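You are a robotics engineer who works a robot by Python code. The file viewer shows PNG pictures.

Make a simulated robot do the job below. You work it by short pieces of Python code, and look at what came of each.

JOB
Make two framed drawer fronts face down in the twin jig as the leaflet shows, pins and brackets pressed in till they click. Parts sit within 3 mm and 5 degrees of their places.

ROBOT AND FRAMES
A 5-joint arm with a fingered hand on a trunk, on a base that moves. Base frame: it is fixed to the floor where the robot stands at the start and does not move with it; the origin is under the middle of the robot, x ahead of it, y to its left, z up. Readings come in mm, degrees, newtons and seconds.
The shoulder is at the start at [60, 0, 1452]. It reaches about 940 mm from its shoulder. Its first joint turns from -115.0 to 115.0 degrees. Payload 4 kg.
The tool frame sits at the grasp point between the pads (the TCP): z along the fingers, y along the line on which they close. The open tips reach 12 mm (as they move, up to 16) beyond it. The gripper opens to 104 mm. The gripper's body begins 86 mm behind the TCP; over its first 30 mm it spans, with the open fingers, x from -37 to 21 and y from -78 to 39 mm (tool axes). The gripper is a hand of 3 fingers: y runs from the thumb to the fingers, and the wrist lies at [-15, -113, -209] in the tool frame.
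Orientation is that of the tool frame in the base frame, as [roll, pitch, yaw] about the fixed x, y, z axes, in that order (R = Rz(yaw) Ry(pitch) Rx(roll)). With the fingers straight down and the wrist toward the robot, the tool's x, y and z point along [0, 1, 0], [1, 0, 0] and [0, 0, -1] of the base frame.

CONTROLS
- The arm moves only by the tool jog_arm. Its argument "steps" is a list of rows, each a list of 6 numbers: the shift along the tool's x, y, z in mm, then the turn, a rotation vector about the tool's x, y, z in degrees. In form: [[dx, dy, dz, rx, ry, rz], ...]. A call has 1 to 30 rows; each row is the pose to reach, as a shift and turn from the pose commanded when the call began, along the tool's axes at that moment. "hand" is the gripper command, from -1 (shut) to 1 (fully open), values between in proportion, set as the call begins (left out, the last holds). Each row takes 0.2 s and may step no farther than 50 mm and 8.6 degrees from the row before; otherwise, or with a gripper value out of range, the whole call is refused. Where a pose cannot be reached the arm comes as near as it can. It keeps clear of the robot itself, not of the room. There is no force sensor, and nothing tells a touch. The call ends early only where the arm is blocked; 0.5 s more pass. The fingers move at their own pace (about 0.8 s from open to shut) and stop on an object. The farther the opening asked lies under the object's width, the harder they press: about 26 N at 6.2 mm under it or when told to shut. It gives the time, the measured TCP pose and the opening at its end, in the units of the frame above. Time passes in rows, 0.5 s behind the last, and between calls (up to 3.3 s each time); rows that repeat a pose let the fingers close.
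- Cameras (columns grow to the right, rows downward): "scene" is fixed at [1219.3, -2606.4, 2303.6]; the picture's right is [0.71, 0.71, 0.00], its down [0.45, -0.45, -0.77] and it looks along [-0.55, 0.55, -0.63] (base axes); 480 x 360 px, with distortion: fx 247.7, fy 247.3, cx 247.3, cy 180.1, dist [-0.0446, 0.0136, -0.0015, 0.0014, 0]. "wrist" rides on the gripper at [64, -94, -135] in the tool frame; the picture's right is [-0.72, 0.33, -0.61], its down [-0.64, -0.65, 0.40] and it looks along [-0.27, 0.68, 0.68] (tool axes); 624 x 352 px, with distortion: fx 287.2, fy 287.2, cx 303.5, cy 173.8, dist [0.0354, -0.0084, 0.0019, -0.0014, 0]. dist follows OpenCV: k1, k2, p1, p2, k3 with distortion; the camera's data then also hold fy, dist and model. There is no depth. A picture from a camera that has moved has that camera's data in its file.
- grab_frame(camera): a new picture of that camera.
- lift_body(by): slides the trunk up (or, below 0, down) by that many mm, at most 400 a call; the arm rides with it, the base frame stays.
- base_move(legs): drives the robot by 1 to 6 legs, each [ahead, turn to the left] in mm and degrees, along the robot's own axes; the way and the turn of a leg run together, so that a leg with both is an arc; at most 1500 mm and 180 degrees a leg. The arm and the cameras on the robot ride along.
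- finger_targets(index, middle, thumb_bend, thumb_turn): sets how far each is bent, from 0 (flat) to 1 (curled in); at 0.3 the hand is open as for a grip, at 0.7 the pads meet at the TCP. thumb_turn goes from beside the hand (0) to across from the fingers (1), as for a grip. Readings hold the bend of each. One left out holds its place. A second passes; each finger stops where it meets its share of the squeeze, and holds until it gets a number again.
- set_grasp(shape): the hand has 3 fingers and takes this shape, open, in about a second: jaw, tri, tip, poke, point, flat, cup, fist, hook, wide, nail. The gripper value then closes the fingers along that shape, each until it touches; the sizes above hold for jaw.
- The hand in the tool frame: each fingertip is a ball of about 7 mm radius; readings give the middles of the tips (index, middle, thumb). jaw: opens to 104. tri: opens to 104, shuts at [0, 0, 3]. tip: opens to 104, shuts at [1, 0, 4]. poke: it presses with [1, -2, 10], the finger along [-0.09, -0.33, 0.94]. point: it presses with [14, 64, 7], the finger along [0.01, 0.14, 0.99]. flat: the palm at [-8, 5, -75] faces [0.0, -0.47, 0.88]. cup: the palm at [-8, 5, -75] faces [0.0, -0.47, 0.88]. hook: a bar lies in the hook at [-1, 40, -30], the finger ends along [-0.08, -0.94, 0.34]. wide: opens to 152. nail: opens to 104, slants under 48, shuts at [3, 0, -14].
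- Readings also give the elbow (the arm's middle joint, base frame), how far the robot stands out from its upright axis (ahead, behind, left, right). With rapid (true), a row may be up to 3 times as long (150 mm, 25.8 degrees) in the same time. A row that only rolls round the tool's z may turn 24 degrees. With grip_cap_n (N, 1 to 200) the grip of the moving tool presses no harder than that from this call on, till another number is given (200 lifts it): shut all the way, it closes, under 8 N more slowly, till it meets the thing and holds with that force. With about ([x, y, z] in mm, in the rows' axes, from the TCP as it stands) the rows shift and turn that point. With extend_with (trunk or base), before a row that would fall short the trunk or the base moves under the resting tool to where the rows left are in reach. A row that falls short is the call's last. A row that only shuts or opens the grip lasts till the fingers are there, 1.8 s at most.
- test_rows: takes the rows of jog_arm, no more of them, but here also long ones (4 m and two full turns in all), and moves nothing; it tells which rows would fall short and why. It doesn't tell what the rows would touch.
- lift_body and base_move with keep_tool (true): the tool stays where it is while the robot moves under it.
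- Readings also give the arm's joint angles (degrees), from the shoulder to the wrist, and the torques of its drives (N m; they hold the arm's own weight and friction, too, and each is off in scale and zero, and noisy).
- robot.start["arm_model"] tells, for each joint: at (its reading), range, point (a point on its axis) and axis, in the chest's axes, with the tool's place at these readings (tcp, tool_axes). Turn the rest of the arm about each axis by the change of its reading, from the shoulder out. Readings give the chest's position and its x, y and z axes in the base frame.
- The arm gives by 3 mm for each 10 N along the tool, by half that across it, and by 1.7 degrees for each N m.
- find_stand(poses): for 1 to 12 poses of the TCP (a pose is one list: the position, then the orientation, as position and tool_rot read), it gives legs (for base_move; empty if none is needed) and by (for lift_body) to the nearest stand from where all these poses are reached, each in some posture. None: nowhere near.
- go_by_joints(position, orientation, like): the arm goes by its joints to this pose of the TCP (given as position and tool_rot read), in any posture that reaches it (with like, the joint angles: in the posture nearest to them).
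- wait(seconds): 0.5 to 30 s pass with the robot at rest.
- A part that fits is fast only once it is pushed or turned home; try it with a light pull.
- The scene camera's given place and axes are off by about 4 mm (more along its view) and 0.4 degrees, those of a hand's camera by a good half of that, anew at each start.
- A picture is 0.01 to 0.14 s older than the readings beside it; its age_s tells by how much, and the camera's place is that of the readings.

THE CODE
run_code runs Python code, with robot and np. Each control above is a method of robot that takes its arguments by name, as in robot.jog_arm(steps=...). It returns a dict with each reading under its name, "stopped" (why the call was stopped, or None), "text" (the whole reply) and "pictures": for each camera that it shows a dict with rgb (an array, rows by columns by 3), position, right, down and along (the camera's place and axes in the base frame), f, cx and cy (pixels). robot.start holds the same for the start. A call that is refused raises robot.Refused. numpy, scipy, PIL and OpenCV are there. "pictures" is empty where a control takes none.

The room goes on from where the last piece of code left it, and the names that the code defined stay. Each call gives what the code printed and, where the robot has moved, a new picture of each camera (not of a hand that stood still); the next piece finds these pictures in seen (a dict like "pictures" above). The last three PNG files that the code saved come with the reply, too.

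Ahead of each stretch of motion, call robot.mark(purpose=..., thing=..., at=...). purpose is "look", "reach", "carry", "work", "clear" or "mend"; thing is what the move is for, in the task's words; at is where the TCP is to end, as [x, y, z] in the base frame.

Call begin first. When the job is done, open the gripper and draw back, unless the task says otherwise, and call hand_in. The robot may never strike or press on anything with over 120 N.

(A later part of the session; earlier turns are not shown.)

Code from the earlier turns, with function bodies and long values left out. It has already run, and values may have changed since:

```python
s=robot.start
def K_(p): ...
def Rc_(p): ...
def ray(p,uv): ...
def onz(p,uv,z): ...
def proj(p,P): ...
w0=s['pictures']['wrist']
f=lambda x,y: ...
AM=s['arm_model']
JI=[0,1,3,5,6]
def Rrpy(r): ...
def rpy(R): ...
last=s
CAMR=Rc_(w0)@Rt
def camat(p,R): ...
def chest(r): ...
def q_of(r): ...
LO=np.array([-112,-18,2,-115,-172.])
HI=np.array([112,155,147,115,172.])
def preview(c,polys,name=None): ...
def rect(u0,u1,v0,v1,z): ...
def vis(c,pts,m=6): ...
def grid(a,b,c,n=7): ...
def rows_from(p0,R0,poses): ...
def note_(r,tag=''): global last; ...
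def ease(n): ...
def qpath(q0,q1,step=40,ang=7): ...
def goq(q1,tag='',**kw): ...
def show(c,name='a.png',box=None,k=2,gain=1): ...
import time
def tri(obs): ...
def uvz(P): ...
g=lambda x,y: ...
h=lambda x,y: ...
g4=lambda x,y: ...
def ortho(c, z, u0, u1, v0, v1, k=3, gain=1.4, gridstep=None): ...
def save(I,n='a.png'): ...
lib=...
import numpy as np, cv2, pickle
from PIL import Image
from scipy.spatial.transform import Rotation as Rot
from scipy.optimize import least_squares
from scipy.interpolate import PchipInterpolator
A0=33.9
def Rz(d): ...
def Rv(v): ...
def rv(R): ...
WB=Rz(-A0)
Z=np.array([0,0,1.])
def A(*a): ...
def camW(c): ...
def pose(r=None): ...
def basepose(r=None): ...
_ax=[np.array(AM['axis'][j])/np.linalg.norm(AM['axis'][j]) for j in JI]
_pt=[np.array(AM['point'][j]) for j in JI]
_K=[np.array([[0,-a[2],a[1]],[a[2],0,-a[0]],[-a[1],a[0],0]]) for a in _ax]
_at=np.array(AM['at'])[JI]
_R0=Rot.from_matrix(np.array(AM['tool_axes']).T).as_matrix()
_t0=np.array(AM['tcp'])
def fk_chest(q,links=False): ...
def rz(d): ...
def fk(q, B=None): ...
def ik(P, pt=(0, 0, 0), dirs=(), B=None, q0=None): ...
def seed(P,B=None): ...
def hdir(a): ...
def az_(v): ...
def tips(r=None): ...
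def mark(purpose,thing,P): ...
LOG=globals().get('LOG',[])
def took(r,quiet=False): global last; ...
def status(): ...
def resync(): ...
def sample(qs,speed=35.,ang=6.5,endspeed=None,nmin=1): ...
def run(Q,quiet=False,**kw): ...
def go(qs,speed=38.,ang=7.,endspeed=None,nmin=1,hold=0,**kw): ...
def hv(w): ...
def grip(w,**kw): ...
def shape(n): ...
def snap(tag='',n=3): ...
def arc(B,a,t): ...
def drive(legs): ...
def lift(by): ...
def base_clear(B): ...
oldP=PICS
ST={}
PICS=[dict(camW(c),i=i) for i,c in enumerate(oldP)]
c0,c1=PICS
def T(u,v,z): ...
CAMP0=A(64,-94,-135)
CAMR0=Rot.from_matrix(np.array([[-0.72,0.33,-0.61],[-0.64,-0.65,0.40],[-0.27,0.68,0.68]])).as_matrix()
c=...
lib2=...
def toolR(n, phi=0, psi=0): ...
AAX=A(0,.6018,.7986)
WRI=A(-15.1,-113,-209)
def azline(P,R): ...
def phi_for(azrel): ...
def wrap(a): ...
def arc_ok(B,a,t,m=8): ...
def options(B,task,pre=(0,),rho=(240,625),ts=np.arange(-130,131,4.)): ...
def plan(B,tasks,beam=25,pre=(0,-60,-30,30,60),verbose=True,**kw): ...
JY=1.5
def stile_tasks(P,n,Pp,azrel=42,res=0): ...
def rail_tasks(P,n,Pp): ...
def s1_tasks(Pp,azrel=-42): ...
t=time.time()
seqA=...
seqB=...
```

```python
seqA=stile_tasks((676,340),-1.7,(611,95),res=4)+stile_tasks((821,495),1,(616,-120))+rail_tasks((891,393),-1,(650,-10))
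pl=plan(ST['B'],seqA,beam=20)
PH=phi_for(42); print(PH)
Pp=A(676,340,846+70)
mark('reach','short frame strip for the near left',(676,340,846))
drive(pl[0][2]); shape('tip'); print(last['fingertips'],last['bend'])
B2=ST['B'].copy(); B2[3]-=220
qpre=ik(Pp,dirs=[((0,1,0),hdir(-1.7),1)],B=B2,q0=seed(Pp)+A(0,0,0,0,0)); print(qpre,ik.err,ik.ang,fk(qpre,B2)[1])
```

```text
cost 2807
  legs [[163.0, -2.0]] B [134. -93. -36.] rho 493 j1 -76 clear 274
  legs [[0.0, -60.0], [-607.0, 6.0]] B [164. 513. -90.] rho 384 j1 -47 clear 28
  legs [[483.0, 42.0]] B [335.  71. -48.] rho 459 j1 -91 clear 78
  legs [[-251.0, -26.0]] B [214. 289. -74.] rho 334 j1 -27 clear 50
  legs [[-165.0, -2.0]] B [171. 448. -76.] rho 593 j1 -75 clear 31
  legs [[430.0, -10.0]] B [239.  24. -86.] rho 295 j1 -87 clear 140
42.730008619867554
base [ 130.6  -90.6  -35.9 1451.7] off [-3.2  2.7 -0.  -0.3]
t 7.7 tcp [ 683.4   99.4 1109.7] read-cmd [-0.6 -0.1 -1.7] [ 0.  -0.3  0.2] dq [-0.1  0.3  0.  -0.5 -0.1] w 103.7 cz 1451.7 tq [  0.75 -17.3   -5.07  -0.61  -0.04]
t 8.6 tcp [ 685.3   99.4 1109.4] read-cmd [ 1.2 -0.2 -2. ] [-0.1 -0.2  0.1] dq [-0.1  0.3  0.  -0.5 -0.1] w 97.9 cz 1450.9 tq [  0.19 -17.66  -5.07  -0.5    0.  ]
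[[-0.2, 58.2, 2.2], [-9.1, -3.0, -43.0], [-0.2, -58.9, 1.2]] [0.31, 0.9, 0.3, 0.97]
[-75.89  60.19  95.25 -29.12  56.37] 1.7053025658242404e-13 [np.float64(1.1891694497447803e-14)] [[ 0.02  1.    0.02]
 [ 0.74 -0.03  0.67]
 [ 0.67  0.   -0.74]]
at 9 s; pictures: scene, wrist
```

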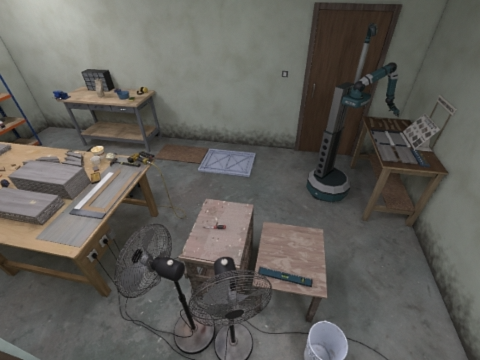

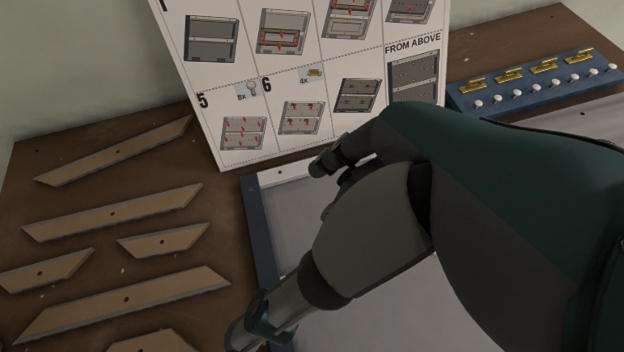

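```python
c2=snap('stand1')
go([qpre],hand=hv(50)); print(last['fingertips'],last['bend'])
c3=snap('above S2')
lift(-220)
c4=snap('pre S2'); print(last['text'])
show(c2,'a.png',k=2.5,gain=1.3); show(c3,'b.png',k=2.5,gain=1.3); show(c4,'c.png',k=2.5,gain=1.3)
```

```text
t 13.0 tcp [ 677.1  340.3 1133.7] read-cmd [ 1.1  0.3 -2.3] [-0.   0.   0.2] dq [-0.1  0.3 -0.3  0.1  0. ] w 49.1 cz 1450.9 tq [  0.1  -20.35  -6.83  -0.79   0.07]
[[0.2, 32.4, 4.1], [-8.9, -3.3, -47.2], [0.1, -33.0, 2.7]] [0.51, 0.93, 0.52, 1.0]
t 16.2 tcp [676.6 341.2 915.8] read-cmd [ 0.6  1.2 -0.2] [-0.  -0.1  0.1] dq [-0.1  0.4 -0.3 -0.1  0. ] w 49.1 cz 1233.2 tq [ -0.23 -20.11  -7.66  -0.73   0.01]
clock: 16.2
position: [371.3, 660.6, 915.8]
tool_rot: [179.9, -42.1, 122.4]
gripper_width: 49.1
shape: tip
bend: [0.51, 0.93, 0.52, 1.0]
fingertips: [[0.2, 32.4, 4.1], [-8.9, -3.3, -47.2], [0.1, -33.0, 2.7]]
joint angles: [-76.0, 60.6, 0.0, 94.9, 0.0, -29.2, 56.4]
joint torques: [-0.23, -20.11, -0.87, -7.66, 0.0, -0.73, 0.01]
elbow: [307.6, 298.2, 1367.0]
trunk travel left (down, up): [-745.0, 245.0]
robot x, y, heading: [158.1, -3.5, -1.9]
stands out: [286.0, 286.0, 701.0, 326.0]
chest position: [161.6, -2.0, 1233.2]
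chest axes: [[0.9994, -0.034, 0.0], [0.034, 0.9994, -0.0003], [0.0001, 0.0003, 1.0]]
at 16 s; pictures: scene, wrist, a.png, b.png, c.png
```

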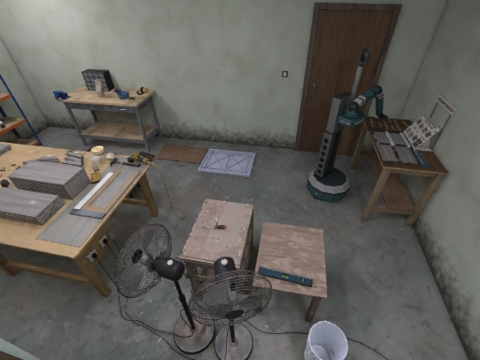

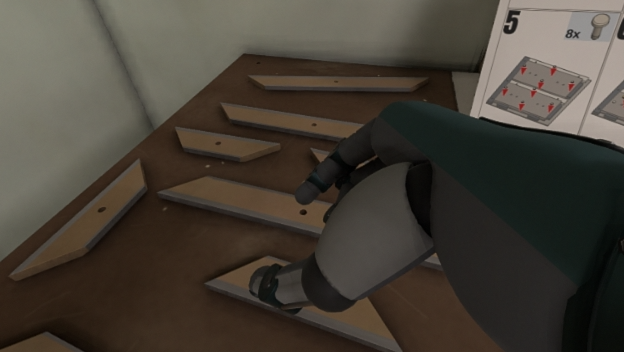

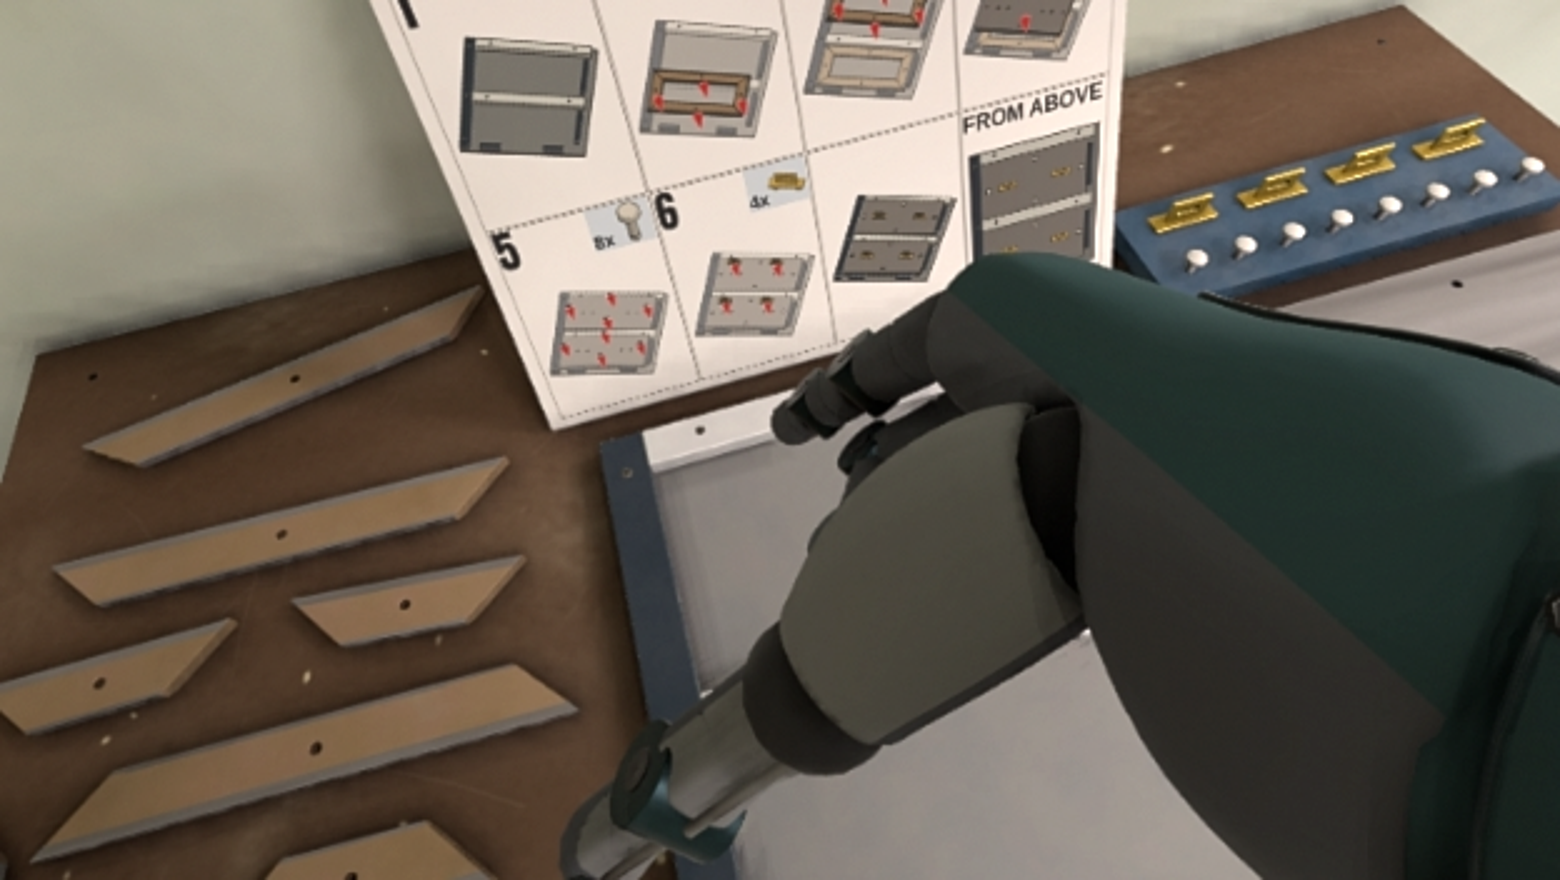

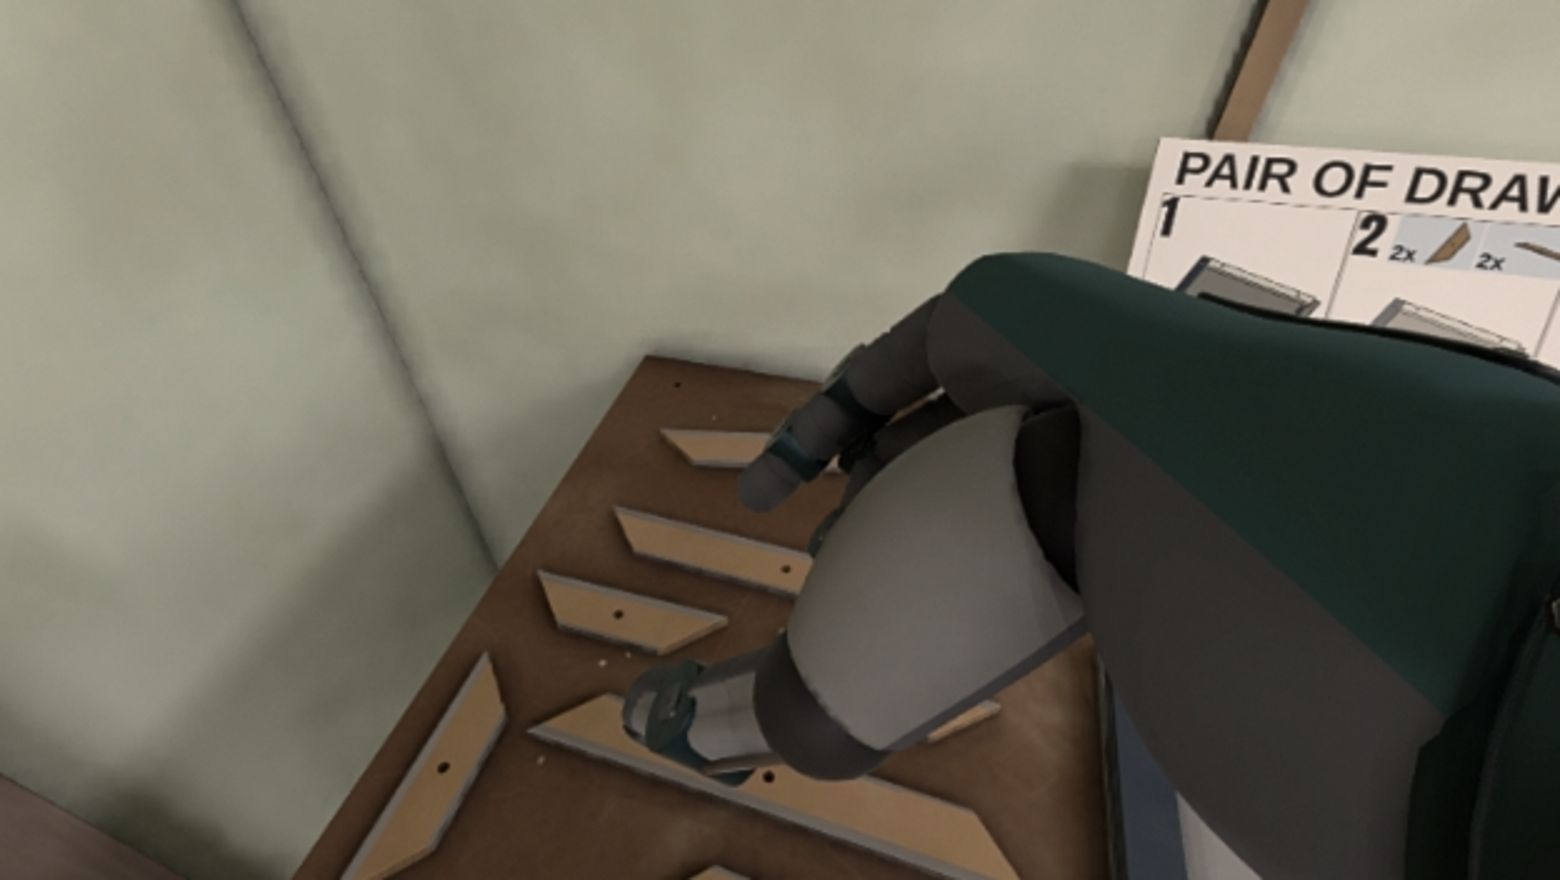

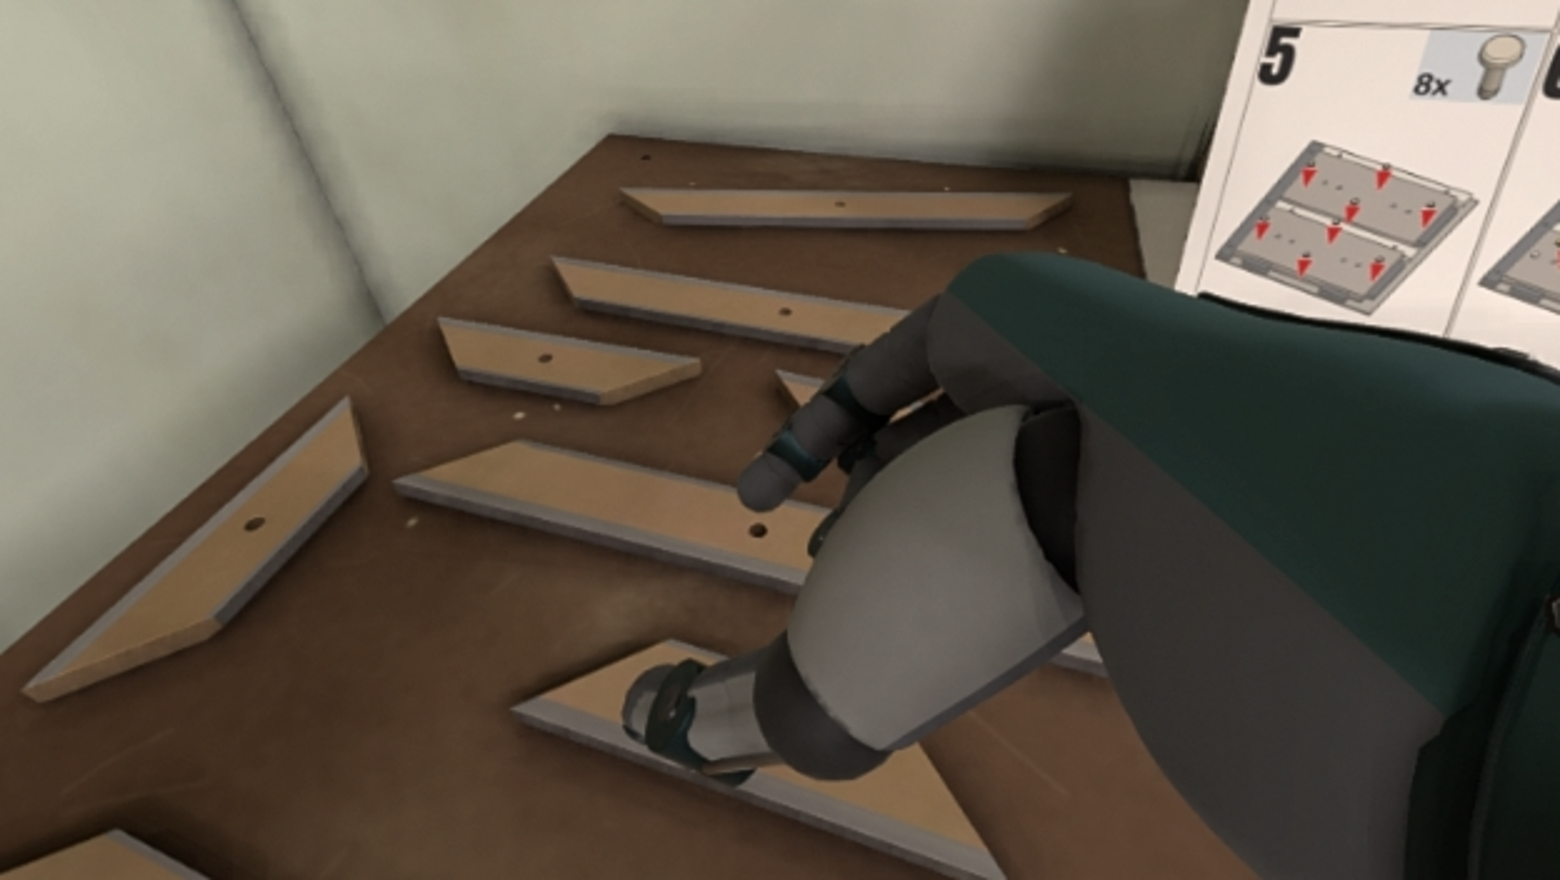

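```python
lib3=r'''
from scipy import ndimage as ndi
def gray(c): return c['rgb'].astype(float)@A(.3,.5,.2)
def blob(c,uv,rad=2.,sign=-1,search=4):
    G=gray(c)*sign; h=int(np.ceil(rad*1.6+2.5))
    x,y=int(round(uv[0])),int(round(uv[1])); m=h+search
    if x<m or y<m or x>=624-m or y>=352-m: return None
    D=ndi.gaussian_filter(G,rad*.6)-ndi.gaussian_filter(G,rad*1.3); w=D[y-search:y+search+1,x-search:x+search+1]
    j,i=np.unravel_index(w.argmax(),w.shape); cx,cy=x-search+i,y-search+j
    yy,xx=np.mgrid[cy-h:cy+h+1,cx-h:cx+h+1]; W_=G[cy-h:cy+h+1,cx-h:cx+h+1]; rr=np.hypot(xx-cx,yy-cy)
    bg=np.median(W_[(rr>h-1.5)&(rr<=h)]); d=W_-bg; pk=ndi.gaussian_filter(d,.7)[h,h]
    if pk<6: return None
    lab,_=ndi.label(d>.3*pk); 
    if lab[h,h]==0: return None
    w=np.clip(d-.3*pk,0,.5*pk)*(lab==lab[h,h])*(rr<h)
    return A((w*xx).sum()/w.sum(),(w*yy).sum()/w.sum())
def prj(pos,Rc,P):
    Q=(np.atleast_2d(P)-pos)@Rc.T; x=Q[:,0]/Q[:,2]; y=Q[:,1]/Q[:,2]; r2=x*x+y*y; k1,k2,p1,p2=.0354,-.0084,.0019,-.0014
    d=1+k1*r2+k2*r2*r2
    return np.c_[(x*d+2*p1*x*y+p2*(r2+2*x*x))*287.2+303.5,(y*d+p1*(r2+2*y*y)+2*p2*x*y)*287.2+173.8]
def setcam(c,pos,Rc):
    c=dict(c); c['position']=np.array(pos); c['right'],c['down'],c['along']=Rc; return c
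def overlay(c,pts=(),lines=(),box=None,k=3,gain=1.4,px=()):
    box=box or (0,0,624,352); box=[int(b) for b in box]
    I=np.array(Image.fromarray(np.clip(c['rgb']*float(gain),0,255).astype(np.uint8)).crop(box).resize((int((box[2]-box[0])*k),int((box[3]-box[1])*k)),Image.BICUBIC))
    tf=lambda a:np.round(((np.array(a)-box[:2]+.5)*k-.5)*8).astype(np.int32)
    def ok(P):
        Q=(np.atleast_2d(P)-c['position'])@Rc_(c).T; return (Q[:,2]>5)&(np.hypot(Q[:,0],Q[:,1])<1.55*Q[:,2])
    for L in lines:
        L=np.array(L,float)
        for a,b in zip(L,L[1:]):
            P=np.linspace(a,b,30); P=P[ok(P)]
            if len(P)>1: cv2.polylines(I,[tf(prj(c['position'],Rc_(c),P))],False,(0,255,0),1,cv2.LINE_AA,3)
    for P in pts:
        if ok(P)[0]: cv2.circle(I,tuple(int(v) for v in tf(prj(c['position'],Rc_(c),P)[0])),16,(255,0,0),1,cv2.LINE_AA,3)
    for a in px: cv2.circle(I,tuple(int(v) for v in tf(a)),8,(0,255,255),-1,cv2.LINE_AA,3)
    return I
'''
open('lib3.py','w').write(lib3); exec(lib3)
LM={k:A(*p,845.5) for k,p in dict(L1=(574.5,385.8),L2=(746.9,362.3),L3=(891,393.2),L4=(1021,393.5),S1=(697.3,549.1),S2=(676.3,339.6),S3=(821.3,495.2),S4=(818,312.1)).items()}
LM.update(bBL=A(877,107.6,860),bBR=A(884,-125.1,860),bML=A(699.9,103.4,860),bMR=onz(c0,g(704,539),860),scrB=onz(c1,g(276,204),838),scrF=onz(c1,g(190,853),838),fB=A(862,160.8,859),fM=onz(c0,g(240,618),859),P2b=onz(c1,g(1492,121),868))
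for k,a in dict(cr1=(617,188),cr2=(488,427),cr3=(325,468),cr4=(306,560),cr5=(797,554),cr6=(1228,28)).items(): LM[k]=onz(c1,g(*a),838.5)
use={0:'bBL bBR bML bMR fB fM cr1 cr5 cr6',1:'L1 L2 L3 L4 S1 S2 S3 S4 bBL bBR bML scrB scrF fB P2b cr1 cr2 cr3 cr4 cr5 cr6',2:'L2 L3 L4 S3 S4 bBL fB scrB P2b cr1 cr2 cr3 cr6',3:'L2 L3 S1 S3 scrB cr3 cr4',4:'L2 L3 L4 S1 S3 scrB cr3 cr4 cr1'}
OBS=[];ims=[]
for i,names in use.items():
    c=PICS[i]; px=[]
    for k in names.split():
        d=np.linalg.norm(LM[k]-c['position']); uv=blob(c,proj(c,LM[k])[0],rad=max(1.2,287*(3 if k[:2]!='cr' else 2)/d),sign=1 if k[:2]=='cr' else -1,search=3)
        if uv is not None: OBS.append((i,k,uv)); px.append(uv)
    print(i,[(k,(uv-proj(c,LM[k])[0]).round(1).tolist()) for j,k,uv in OBS if j==i])
    ims.append(overlay(c,px=px,k=1.5))
save(np.vstack([np.hstack(ims[:2]),np.hstack(ims[2:4]),np.hstack([ims[4],ims[4]*0])]))
p,R=pose(); 
save(overlay(c4,pts=[p+R@t for t in tips()],box=(230,150,370,330),k=7,gain=2),'b.png')
```

```text
0 [('bBL', [-0.1, -0.0]), ('bBR', [-0.2, 0.2]), ('bML', [-0.4, 0.4]), ('bMR', [-0.1, 0.1]), ('cr1', [-0.3, 0.4]), ('cr5', [-0.5, 0.6]), ('cr6', [0.8, -0.5])]
1 [('L1', [-0.2, 0.3]), ('L2', [-0.1, -0.0]), ('L3', [-0.2, -0.1]), ('L4', [-0.1, -0.0]), ('S1', [-0.3, -0.0]), ('S2', [-0.1, 0.1]), ('S3', [-0.3, -0.1]), ('S4', [-0.1, -0.3]), ('bBL', [-0.4, -0.2]), ('bBR', [-0.5, 0.5]), ('bML', [-2.1, -2.0]), ('scrB', [0.0, 0.1]), ('scrF', [-0.2, -0.3]), ('P2b', [0.0, 0.1]), ('cr1', [-0.1, -0.2]), ('cr2', [0.0, -0.4]), ('cr3', [0.1, -0.2]), ('cr4', [0.2, 0.0]), ('cr5', [-0.1, -0.1]), ('cr6', [0.5, -0.3])]
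2 [('L2', [-1.5, 2.2]), ('L3', [-1.5, 1.6]), ('L4', [-1.1, 1.2]), ('S3', [-1.8, 2.0]), ('S4', [-1.2, 1.5]), ('bBL', [-0.2, 0.4]), ('scrB', [-0.4, 0.8]), ('P2b', [1.9, 2.2]), ('cr1', [-0.5, 0.9]), ('cr2', [-0.8, 0.9]), ('cr3', [-1.0, 1.5]), ('cr6', [1.5, -0.1])]
3 [('L2', [1.8, 3.0]), ('L3', [1.5, 1.6]), ('S1', [0.8, 2.8]), ('S3', [1.1, 2.0]), ('scrB', [1.2, 1.1]), ('cr3', [1.3, 2.0]), ('cr4', [1.3, 2.6])]
4 [('L2', [2.9, 0.2]), ('L3', [2.3, -1.1]), ('L4', [2.0, -0.8]), ('S1', [-0.8, 0.5]), ('S3', [0.9, -0.5]), ('scrB', [1.1, -0.5]), ('cr3', [1.5, 0.2]), ('cr4', [1.2, 0.8]), ('cr1', [2.7, 0.7])]
at 16 s; pictures: a.png, b.png
```

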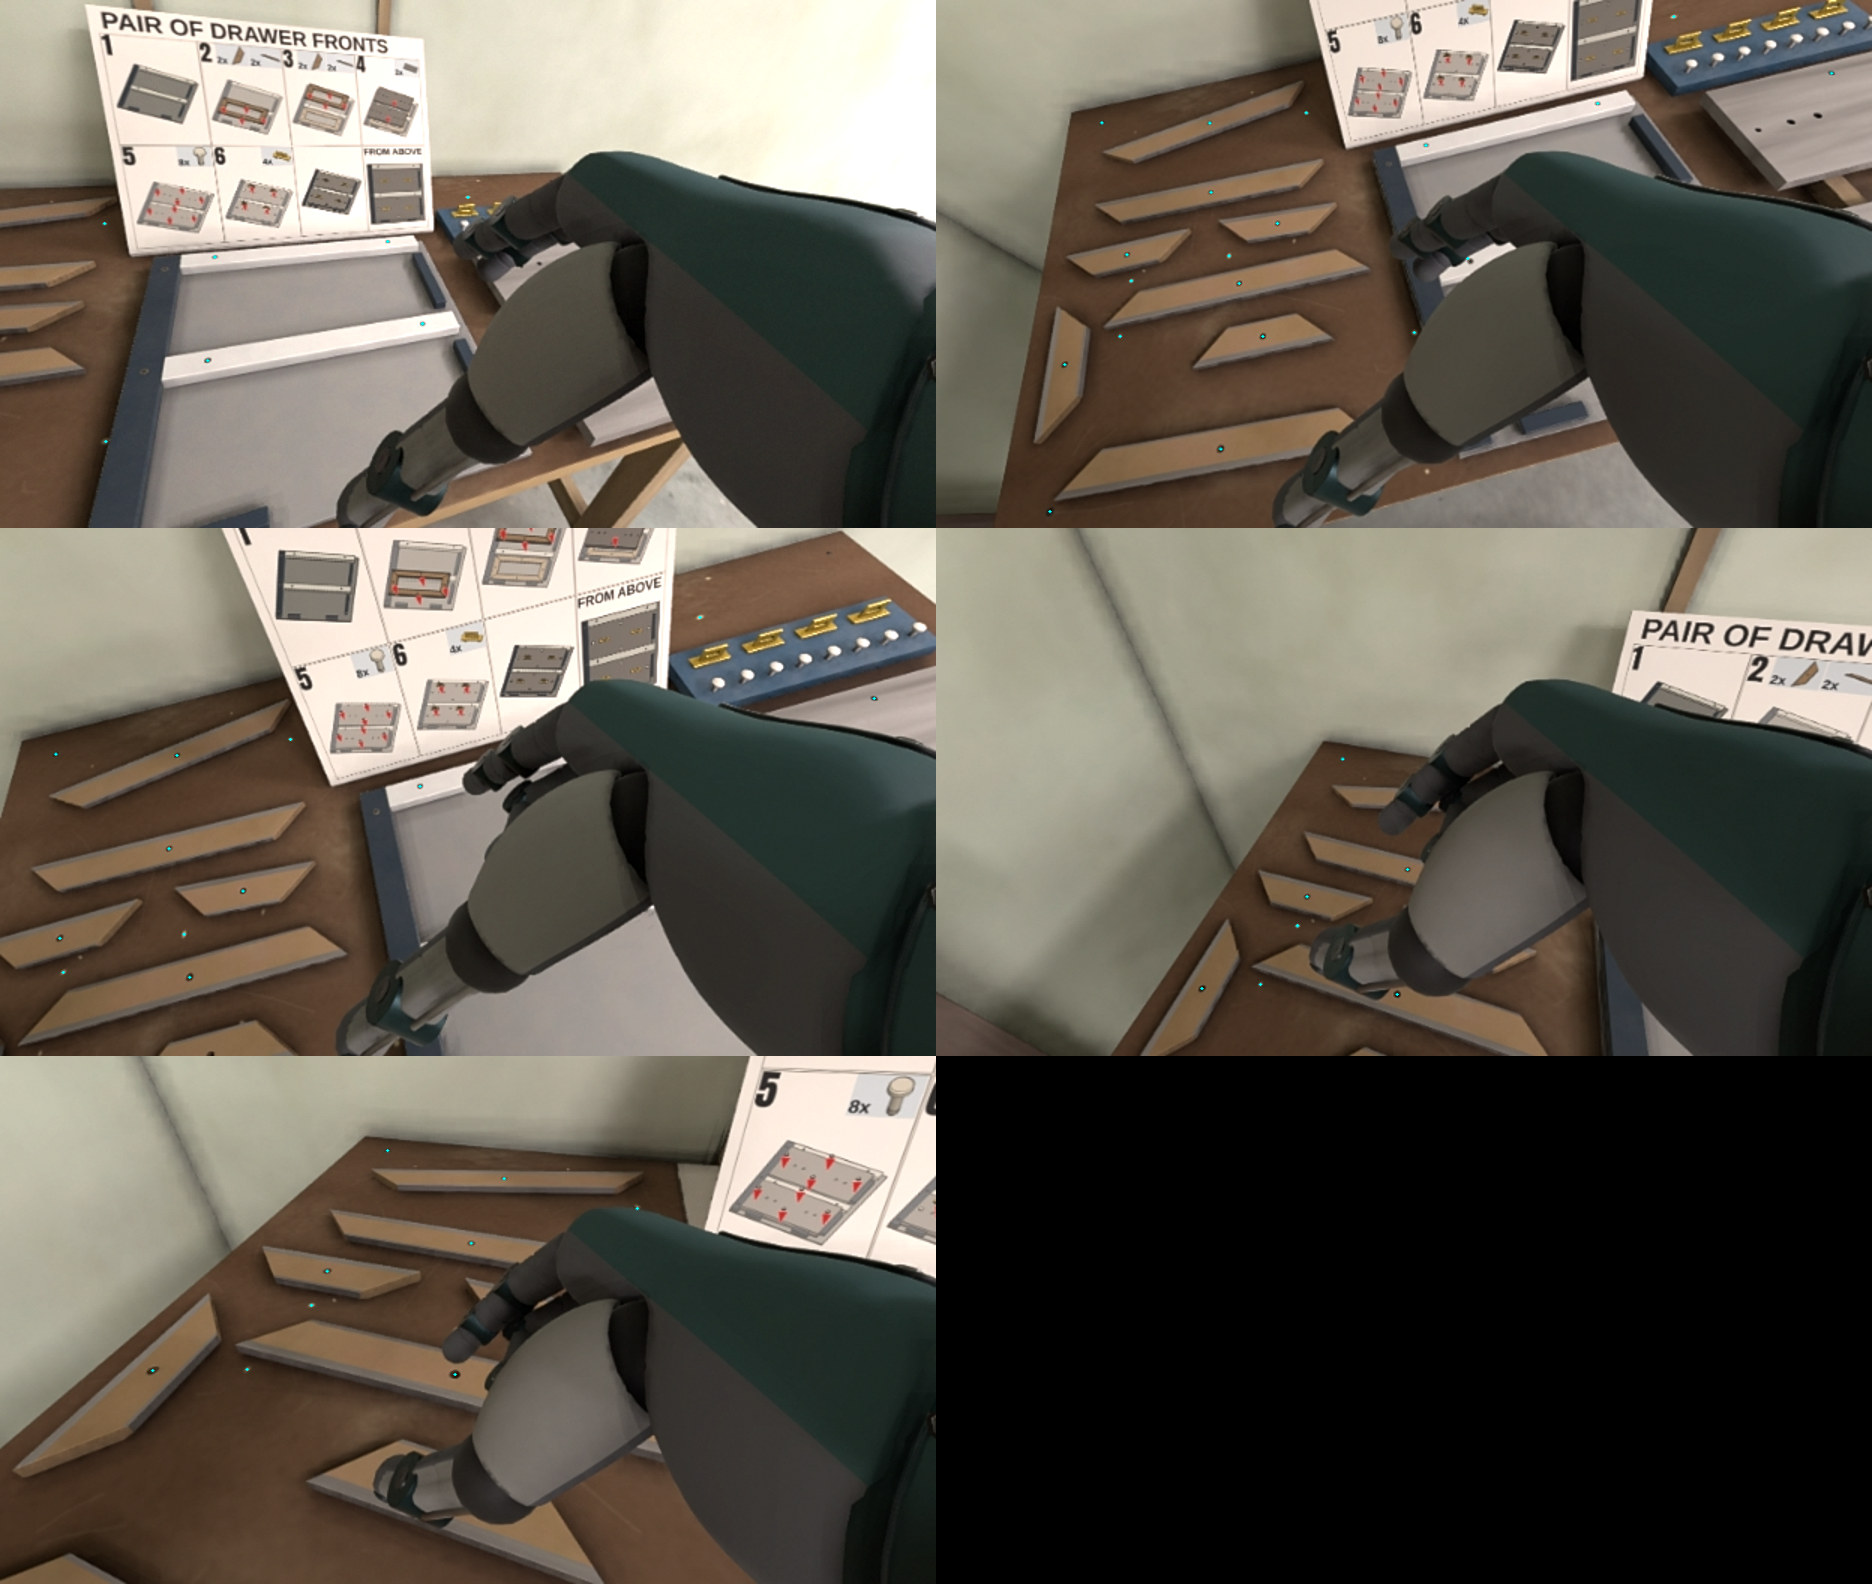

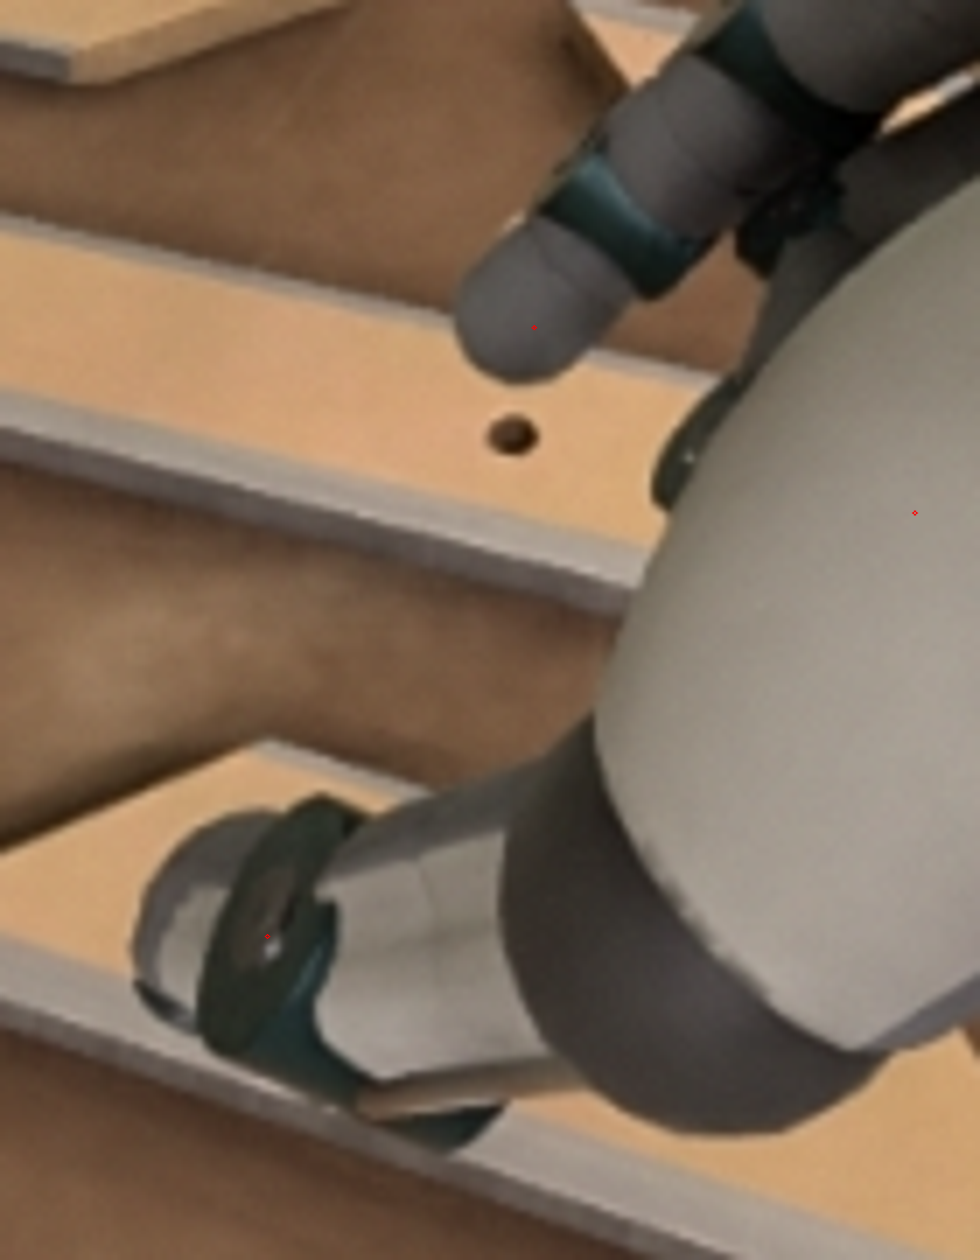

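```python
lib4=r'''
def prior_tool(c):
    p1,R1=pose(c['r']); R2=Rc_(c).T@CAMR0; R2=Rot.from_matrix(R2).as_matrix(); p2=c['position']-R2@CAMP0
    return (p1+p2)/2,Rv(rv(R2@R1.T)*.4)@R1
def mountcam(p,R,M): return p+R@(CAMP0+M[:3]),(R@Rv(M[3:])@CAMR0.T).T
def unproj(uv):
    n=cv2.undistortPoints(np.array(uv,float).reshape(-1,1,2),K_(w0),np.array(w0['dist'],float))[:,0]; d=np.c_[n,np.ones(len(n))]; return d/np.linalg.norm(d,axis=1,keepdims=True)
def edge_at(img,a,nrm,srch=3.,pol=0,minmag=3.,near=0.):
    # strongest colour step along the normal through pixel a; returns offset, strength
    t=np.arange(-srch-1,srch+1.01,.25); tg=A(-nrm[1],nrm[0])
    P=a+t[:,None,None]*nrm+A(-1,0,1)[None,:,None]*tg
    if P[...,0].min()<1 or P[...,1].min()<1 or P[...,0].max()>622 or P[...,1].max()>350: return None
    v=cv2.remap(img,P[...,0].astype(np.float32),P[...,1].astype(np.float32),cv2.INTER_CUBIC).mean(1)
    d=ndi.gaussian_filter1d(v,2.,axis=0,order=1,mode='nearest')*4
    if np.ndim(pol)>0: m=d@np.array(pol,float)
    elif pol: m=pol*d.mean(1)
    else: m=np.linalg.norm(d,axis=1)/1.73
    pk=[i for i in range(4,len(t)-4) if m[i]>=m[i-1] and m[i]>m[i+1] and m[i]>minmag]
    if not pk: return None
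    i=max(pk,key=lambda i:m[i]/(1+near*abs(t[i]))); o=.5*(m[i-1]-m[i+1])/(m[i-1]-2*m[i]+m[i+1]); return t[i]+o*.25,m[i]
def ballfit(c,uv,rad,a0,a1,srch=3):
    img=c['rgb'].astype(np.float32); P=[]
    for a in np.linspace(a0,a1,24):
        n=hdir(a)[:2]; e=edge_at(img,uv+n*rad,n,srch)
        if e: P.append(uv+n*(rad+e[0]))
    D=unproj(P); d0=unproj([uv])[0]
    o=least_squares(lambda x:(np.arccos(D@(A(x[0],x[1],1)/np.linalg.norm(A(x[0],x[1],1))))-x[2])*287,[d0[0]/d0[2],d0[1]/d0[2],rad/287],loss='soft_l1',f_scale=.2)
    return prj(np.zeros(3),np.eye(3),A(o.x[0],o.x[1],1))[0],o.x[2],P,np.std(o.fun)
def bundle(OBS,BALL=(),M0=np.zeros(6),groups={}):
    vs=sorted({o[0] for o in OBS}); ks=sorted({o[1] for o in OBS}); pr={i:prior_tool(PICS[i]) for i in vs}
    def unpack(x): return x[:6],{i:(pr[i][0]+x[6+6*n:9+6*n],Rv(x[9+6*n:12+6*n])@pr[i][1]) for n,i in enumerate(vs)},dict(zip(ks,x[6+6*len(vs):].reshape(-1,3)))
    def res(x):
        M,Tl,L=unpack(x); cams={i:mountcam(*Tl[i],M) for i in vs}; r=[M[:3]/2.5,M[3:]/.3,(x[6:6+6*len(vs)].reshape(-1,6)/A(1,1,1,.12,.12,.12)).ravel()]
        for i in vs:
            oo=[o for o in OBS if o[0]==i]; r.append(((prj(*cams[i],np.array([L[o[1]] for o in oo]))-np.array([o[2] for o in oo]))/np.array([[.4 if o[1][:2]=='cr' else .2] for o in oo])).ravel())
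        for t,uv,sg in BALL: r.append((prj(*mountcam(np.zeros(3),np.eye(3),M),t)[0]-uv)/sg)
        for gname,mem in groups.items():
            z=np.array([L[k][2] for k in mem if k in L]); r.append((z-z.mean())/.1)
        r.append(np.concatenate([(L[k]-LM[k])/30 for k in ks]))
        return np.concatenate(r)
    o=least_squares(res,np.r_[M0,np.zeros(6*len(vs)),np.concatenate([LM[k] for k in ks])],loss='soft_l1',f_scale=2,max_nfev=30)
    sd=np.sqrt(np.diag(np.linalg.inv(o.jac.T@o.jac)))
    print('mount',o.x[:6],'+-',sd[:6],'rms',np.sqrt((o.fun**2).mean()).round(2))
    return unpack(o.x)+(o,)
'''
open('lib4.py','w').write(lib4); exec(lib4)
bi=ballfit(c4,A(230+520/7-.5,150+318/7-.5),9.3,50,210); bt=ballfit(c4,A(230+255/7-.5,150+930/7-.5),17,125,275)
tp=tips()
for b,t in ((bi,tp[0]),(bt,tp[2])): print(b[0],b[3],'radius',np.sin(b[1])*np.linalg.norm(t-CAMP0),prj(CAMP0,CAMR0,t))
OBS=[o for o in OBS if not(o[0]==1 and o[1]=='bML')]
GR=dict(strips='L1 L2 L3 L4 S1 S2 S3 S4'.split(),bars='bBL bBR bML bMR'.split(),scr=['scrB','scrF'])
M,Tl,L,o=bundle(OBS,groups=GR)
for t in (tp[0],tp[2]): print(prj(*mountcam(np.zeros(3),np.eye(3),M),t))
BALL=[(tp[0],bi[0],.5),(tp[2],bt[0],1.)]
M,Tl,L,o=bundle(OBS,BALL,groups=GR)
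for t in (tp[0],tp[2]): print(prj(*mountcam(np.zeros(3),np.eye(3),M),t))
for k in L: print(k,L[k].round(1))
print(o.x[6:36].reshape(-1,6))
save(overlay(c4,px=bi[2]+bt[2],box=(230,150,370,330),k=7,gain=2),'b.png')
```

```text
[304.19 194.52] 0.0442178515454191 radius 6.881339977385752 [[306.96 194.25]]
[265.86 283.16] 0.36717247439263934 radius 8.839830400096352 [[268.86 280.75]]
mount [-0.19  2.33  1.24 -0.16 -0.02  0.11] +- [1.67 1.57 2.06 0.14 0.12 0.17] rms 0.26
[[306.03 196.05]]
[[267.35 284.66]]
mount [-1.41  1.95  0.98 -0.22 -0.02  0.18] +- [0.73 0.81 1.01 0.12 0.12 0.16] rms 0.27
[[304.39 194.67]]
[[265.42 282.85]]
L1 [573.6 380.5 850.6]
L2 [743.2 356.7 850.6]
L3 [884.9 386.6 850.6]
L4 [1012.   386.3  850.6]
P2b [ 828.3 -387.1  876.4]
S1 [695.  540.2 850.6]
S2 [673.4 334.7 850.6]
S3 [816.5 487.  850.6]
S4 [813.3 307.1 850.6]
bBL [874.7 105.3 860.4]
bBR [ 879.3 -124.9  860.4]
bML [698.4 101.9 860.4]
bMR [ 702.8 -128.4  860.4]
cr1 [1001.9  250.5  840.3]
cr2 [788.8 370.4 841.5]
cr3 [784.6 484.7 841.8]
cr4 [717.1 491.4 841.7]
cr5 [642.1 179.  839.7]
cr6 [1034.2 -322.   839.8]
scrB [1071.1  548.4  841. ]
scrF [560.  538.6 841. ]
[[ 0.15  0.05 -0.05 -0.   -0.01 -0.01]
 [-0.11 -0.25 -0.04 -0.05  0.02 -0.1 ]
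 [ 0.12 -0.35 -0.17  0.05  0.02  0.1 ]
 [ 0.21  0.4   0.24  0.04 -0.03  0.02]
 [-0.28  0.26 -0.06 -0.02 -0.01 -0.02]]
at 16 s; pictures: b.png
```

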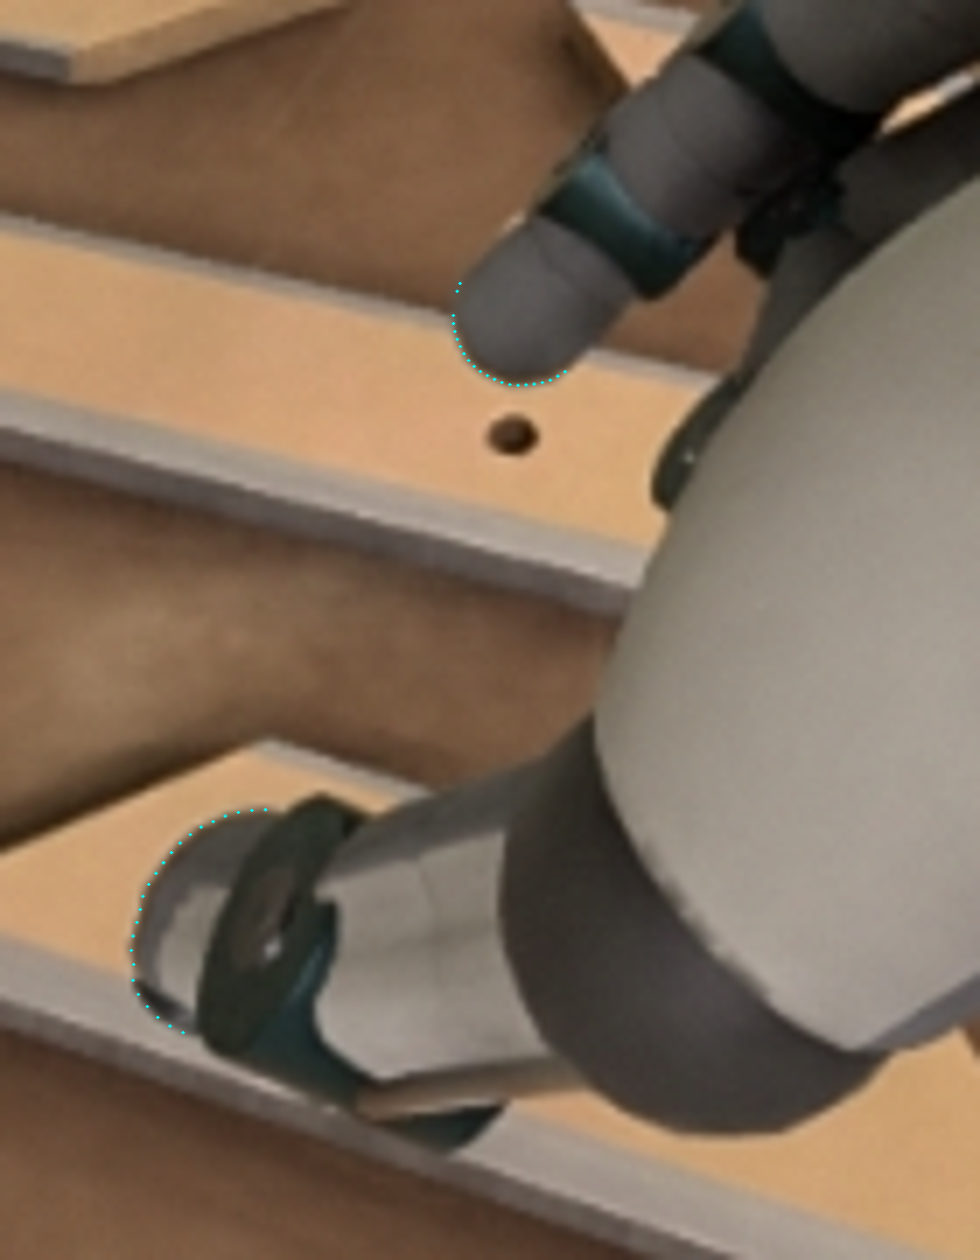

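```python
LM.update(L); MNT=M
for i in Tl:
    PICS[i]['tool']=Tl[i]; PICS[i].setdefault('raw',{k:PICS[i][k] for k in('position','right','down','along')})
def fixed(i): 
    c=PICS[i] if isinstance(i,int) else i
    return setcam(c,*mountcam(*c.get('tool',prior_tool(c)),MNT))
f4=fixed(4)
show(c4,'a.png',box=(0,150,160,290),k=9,gain=2); show(c4,'b.png',box=(150,100,300,210),k=9,gain=2)
save(ortho(fixed(1),850.6,540,930,200,600,3.5,1.6,50),'c.png')
```

```text
at 16 s; pictures: a.png, b.png, c.png
```

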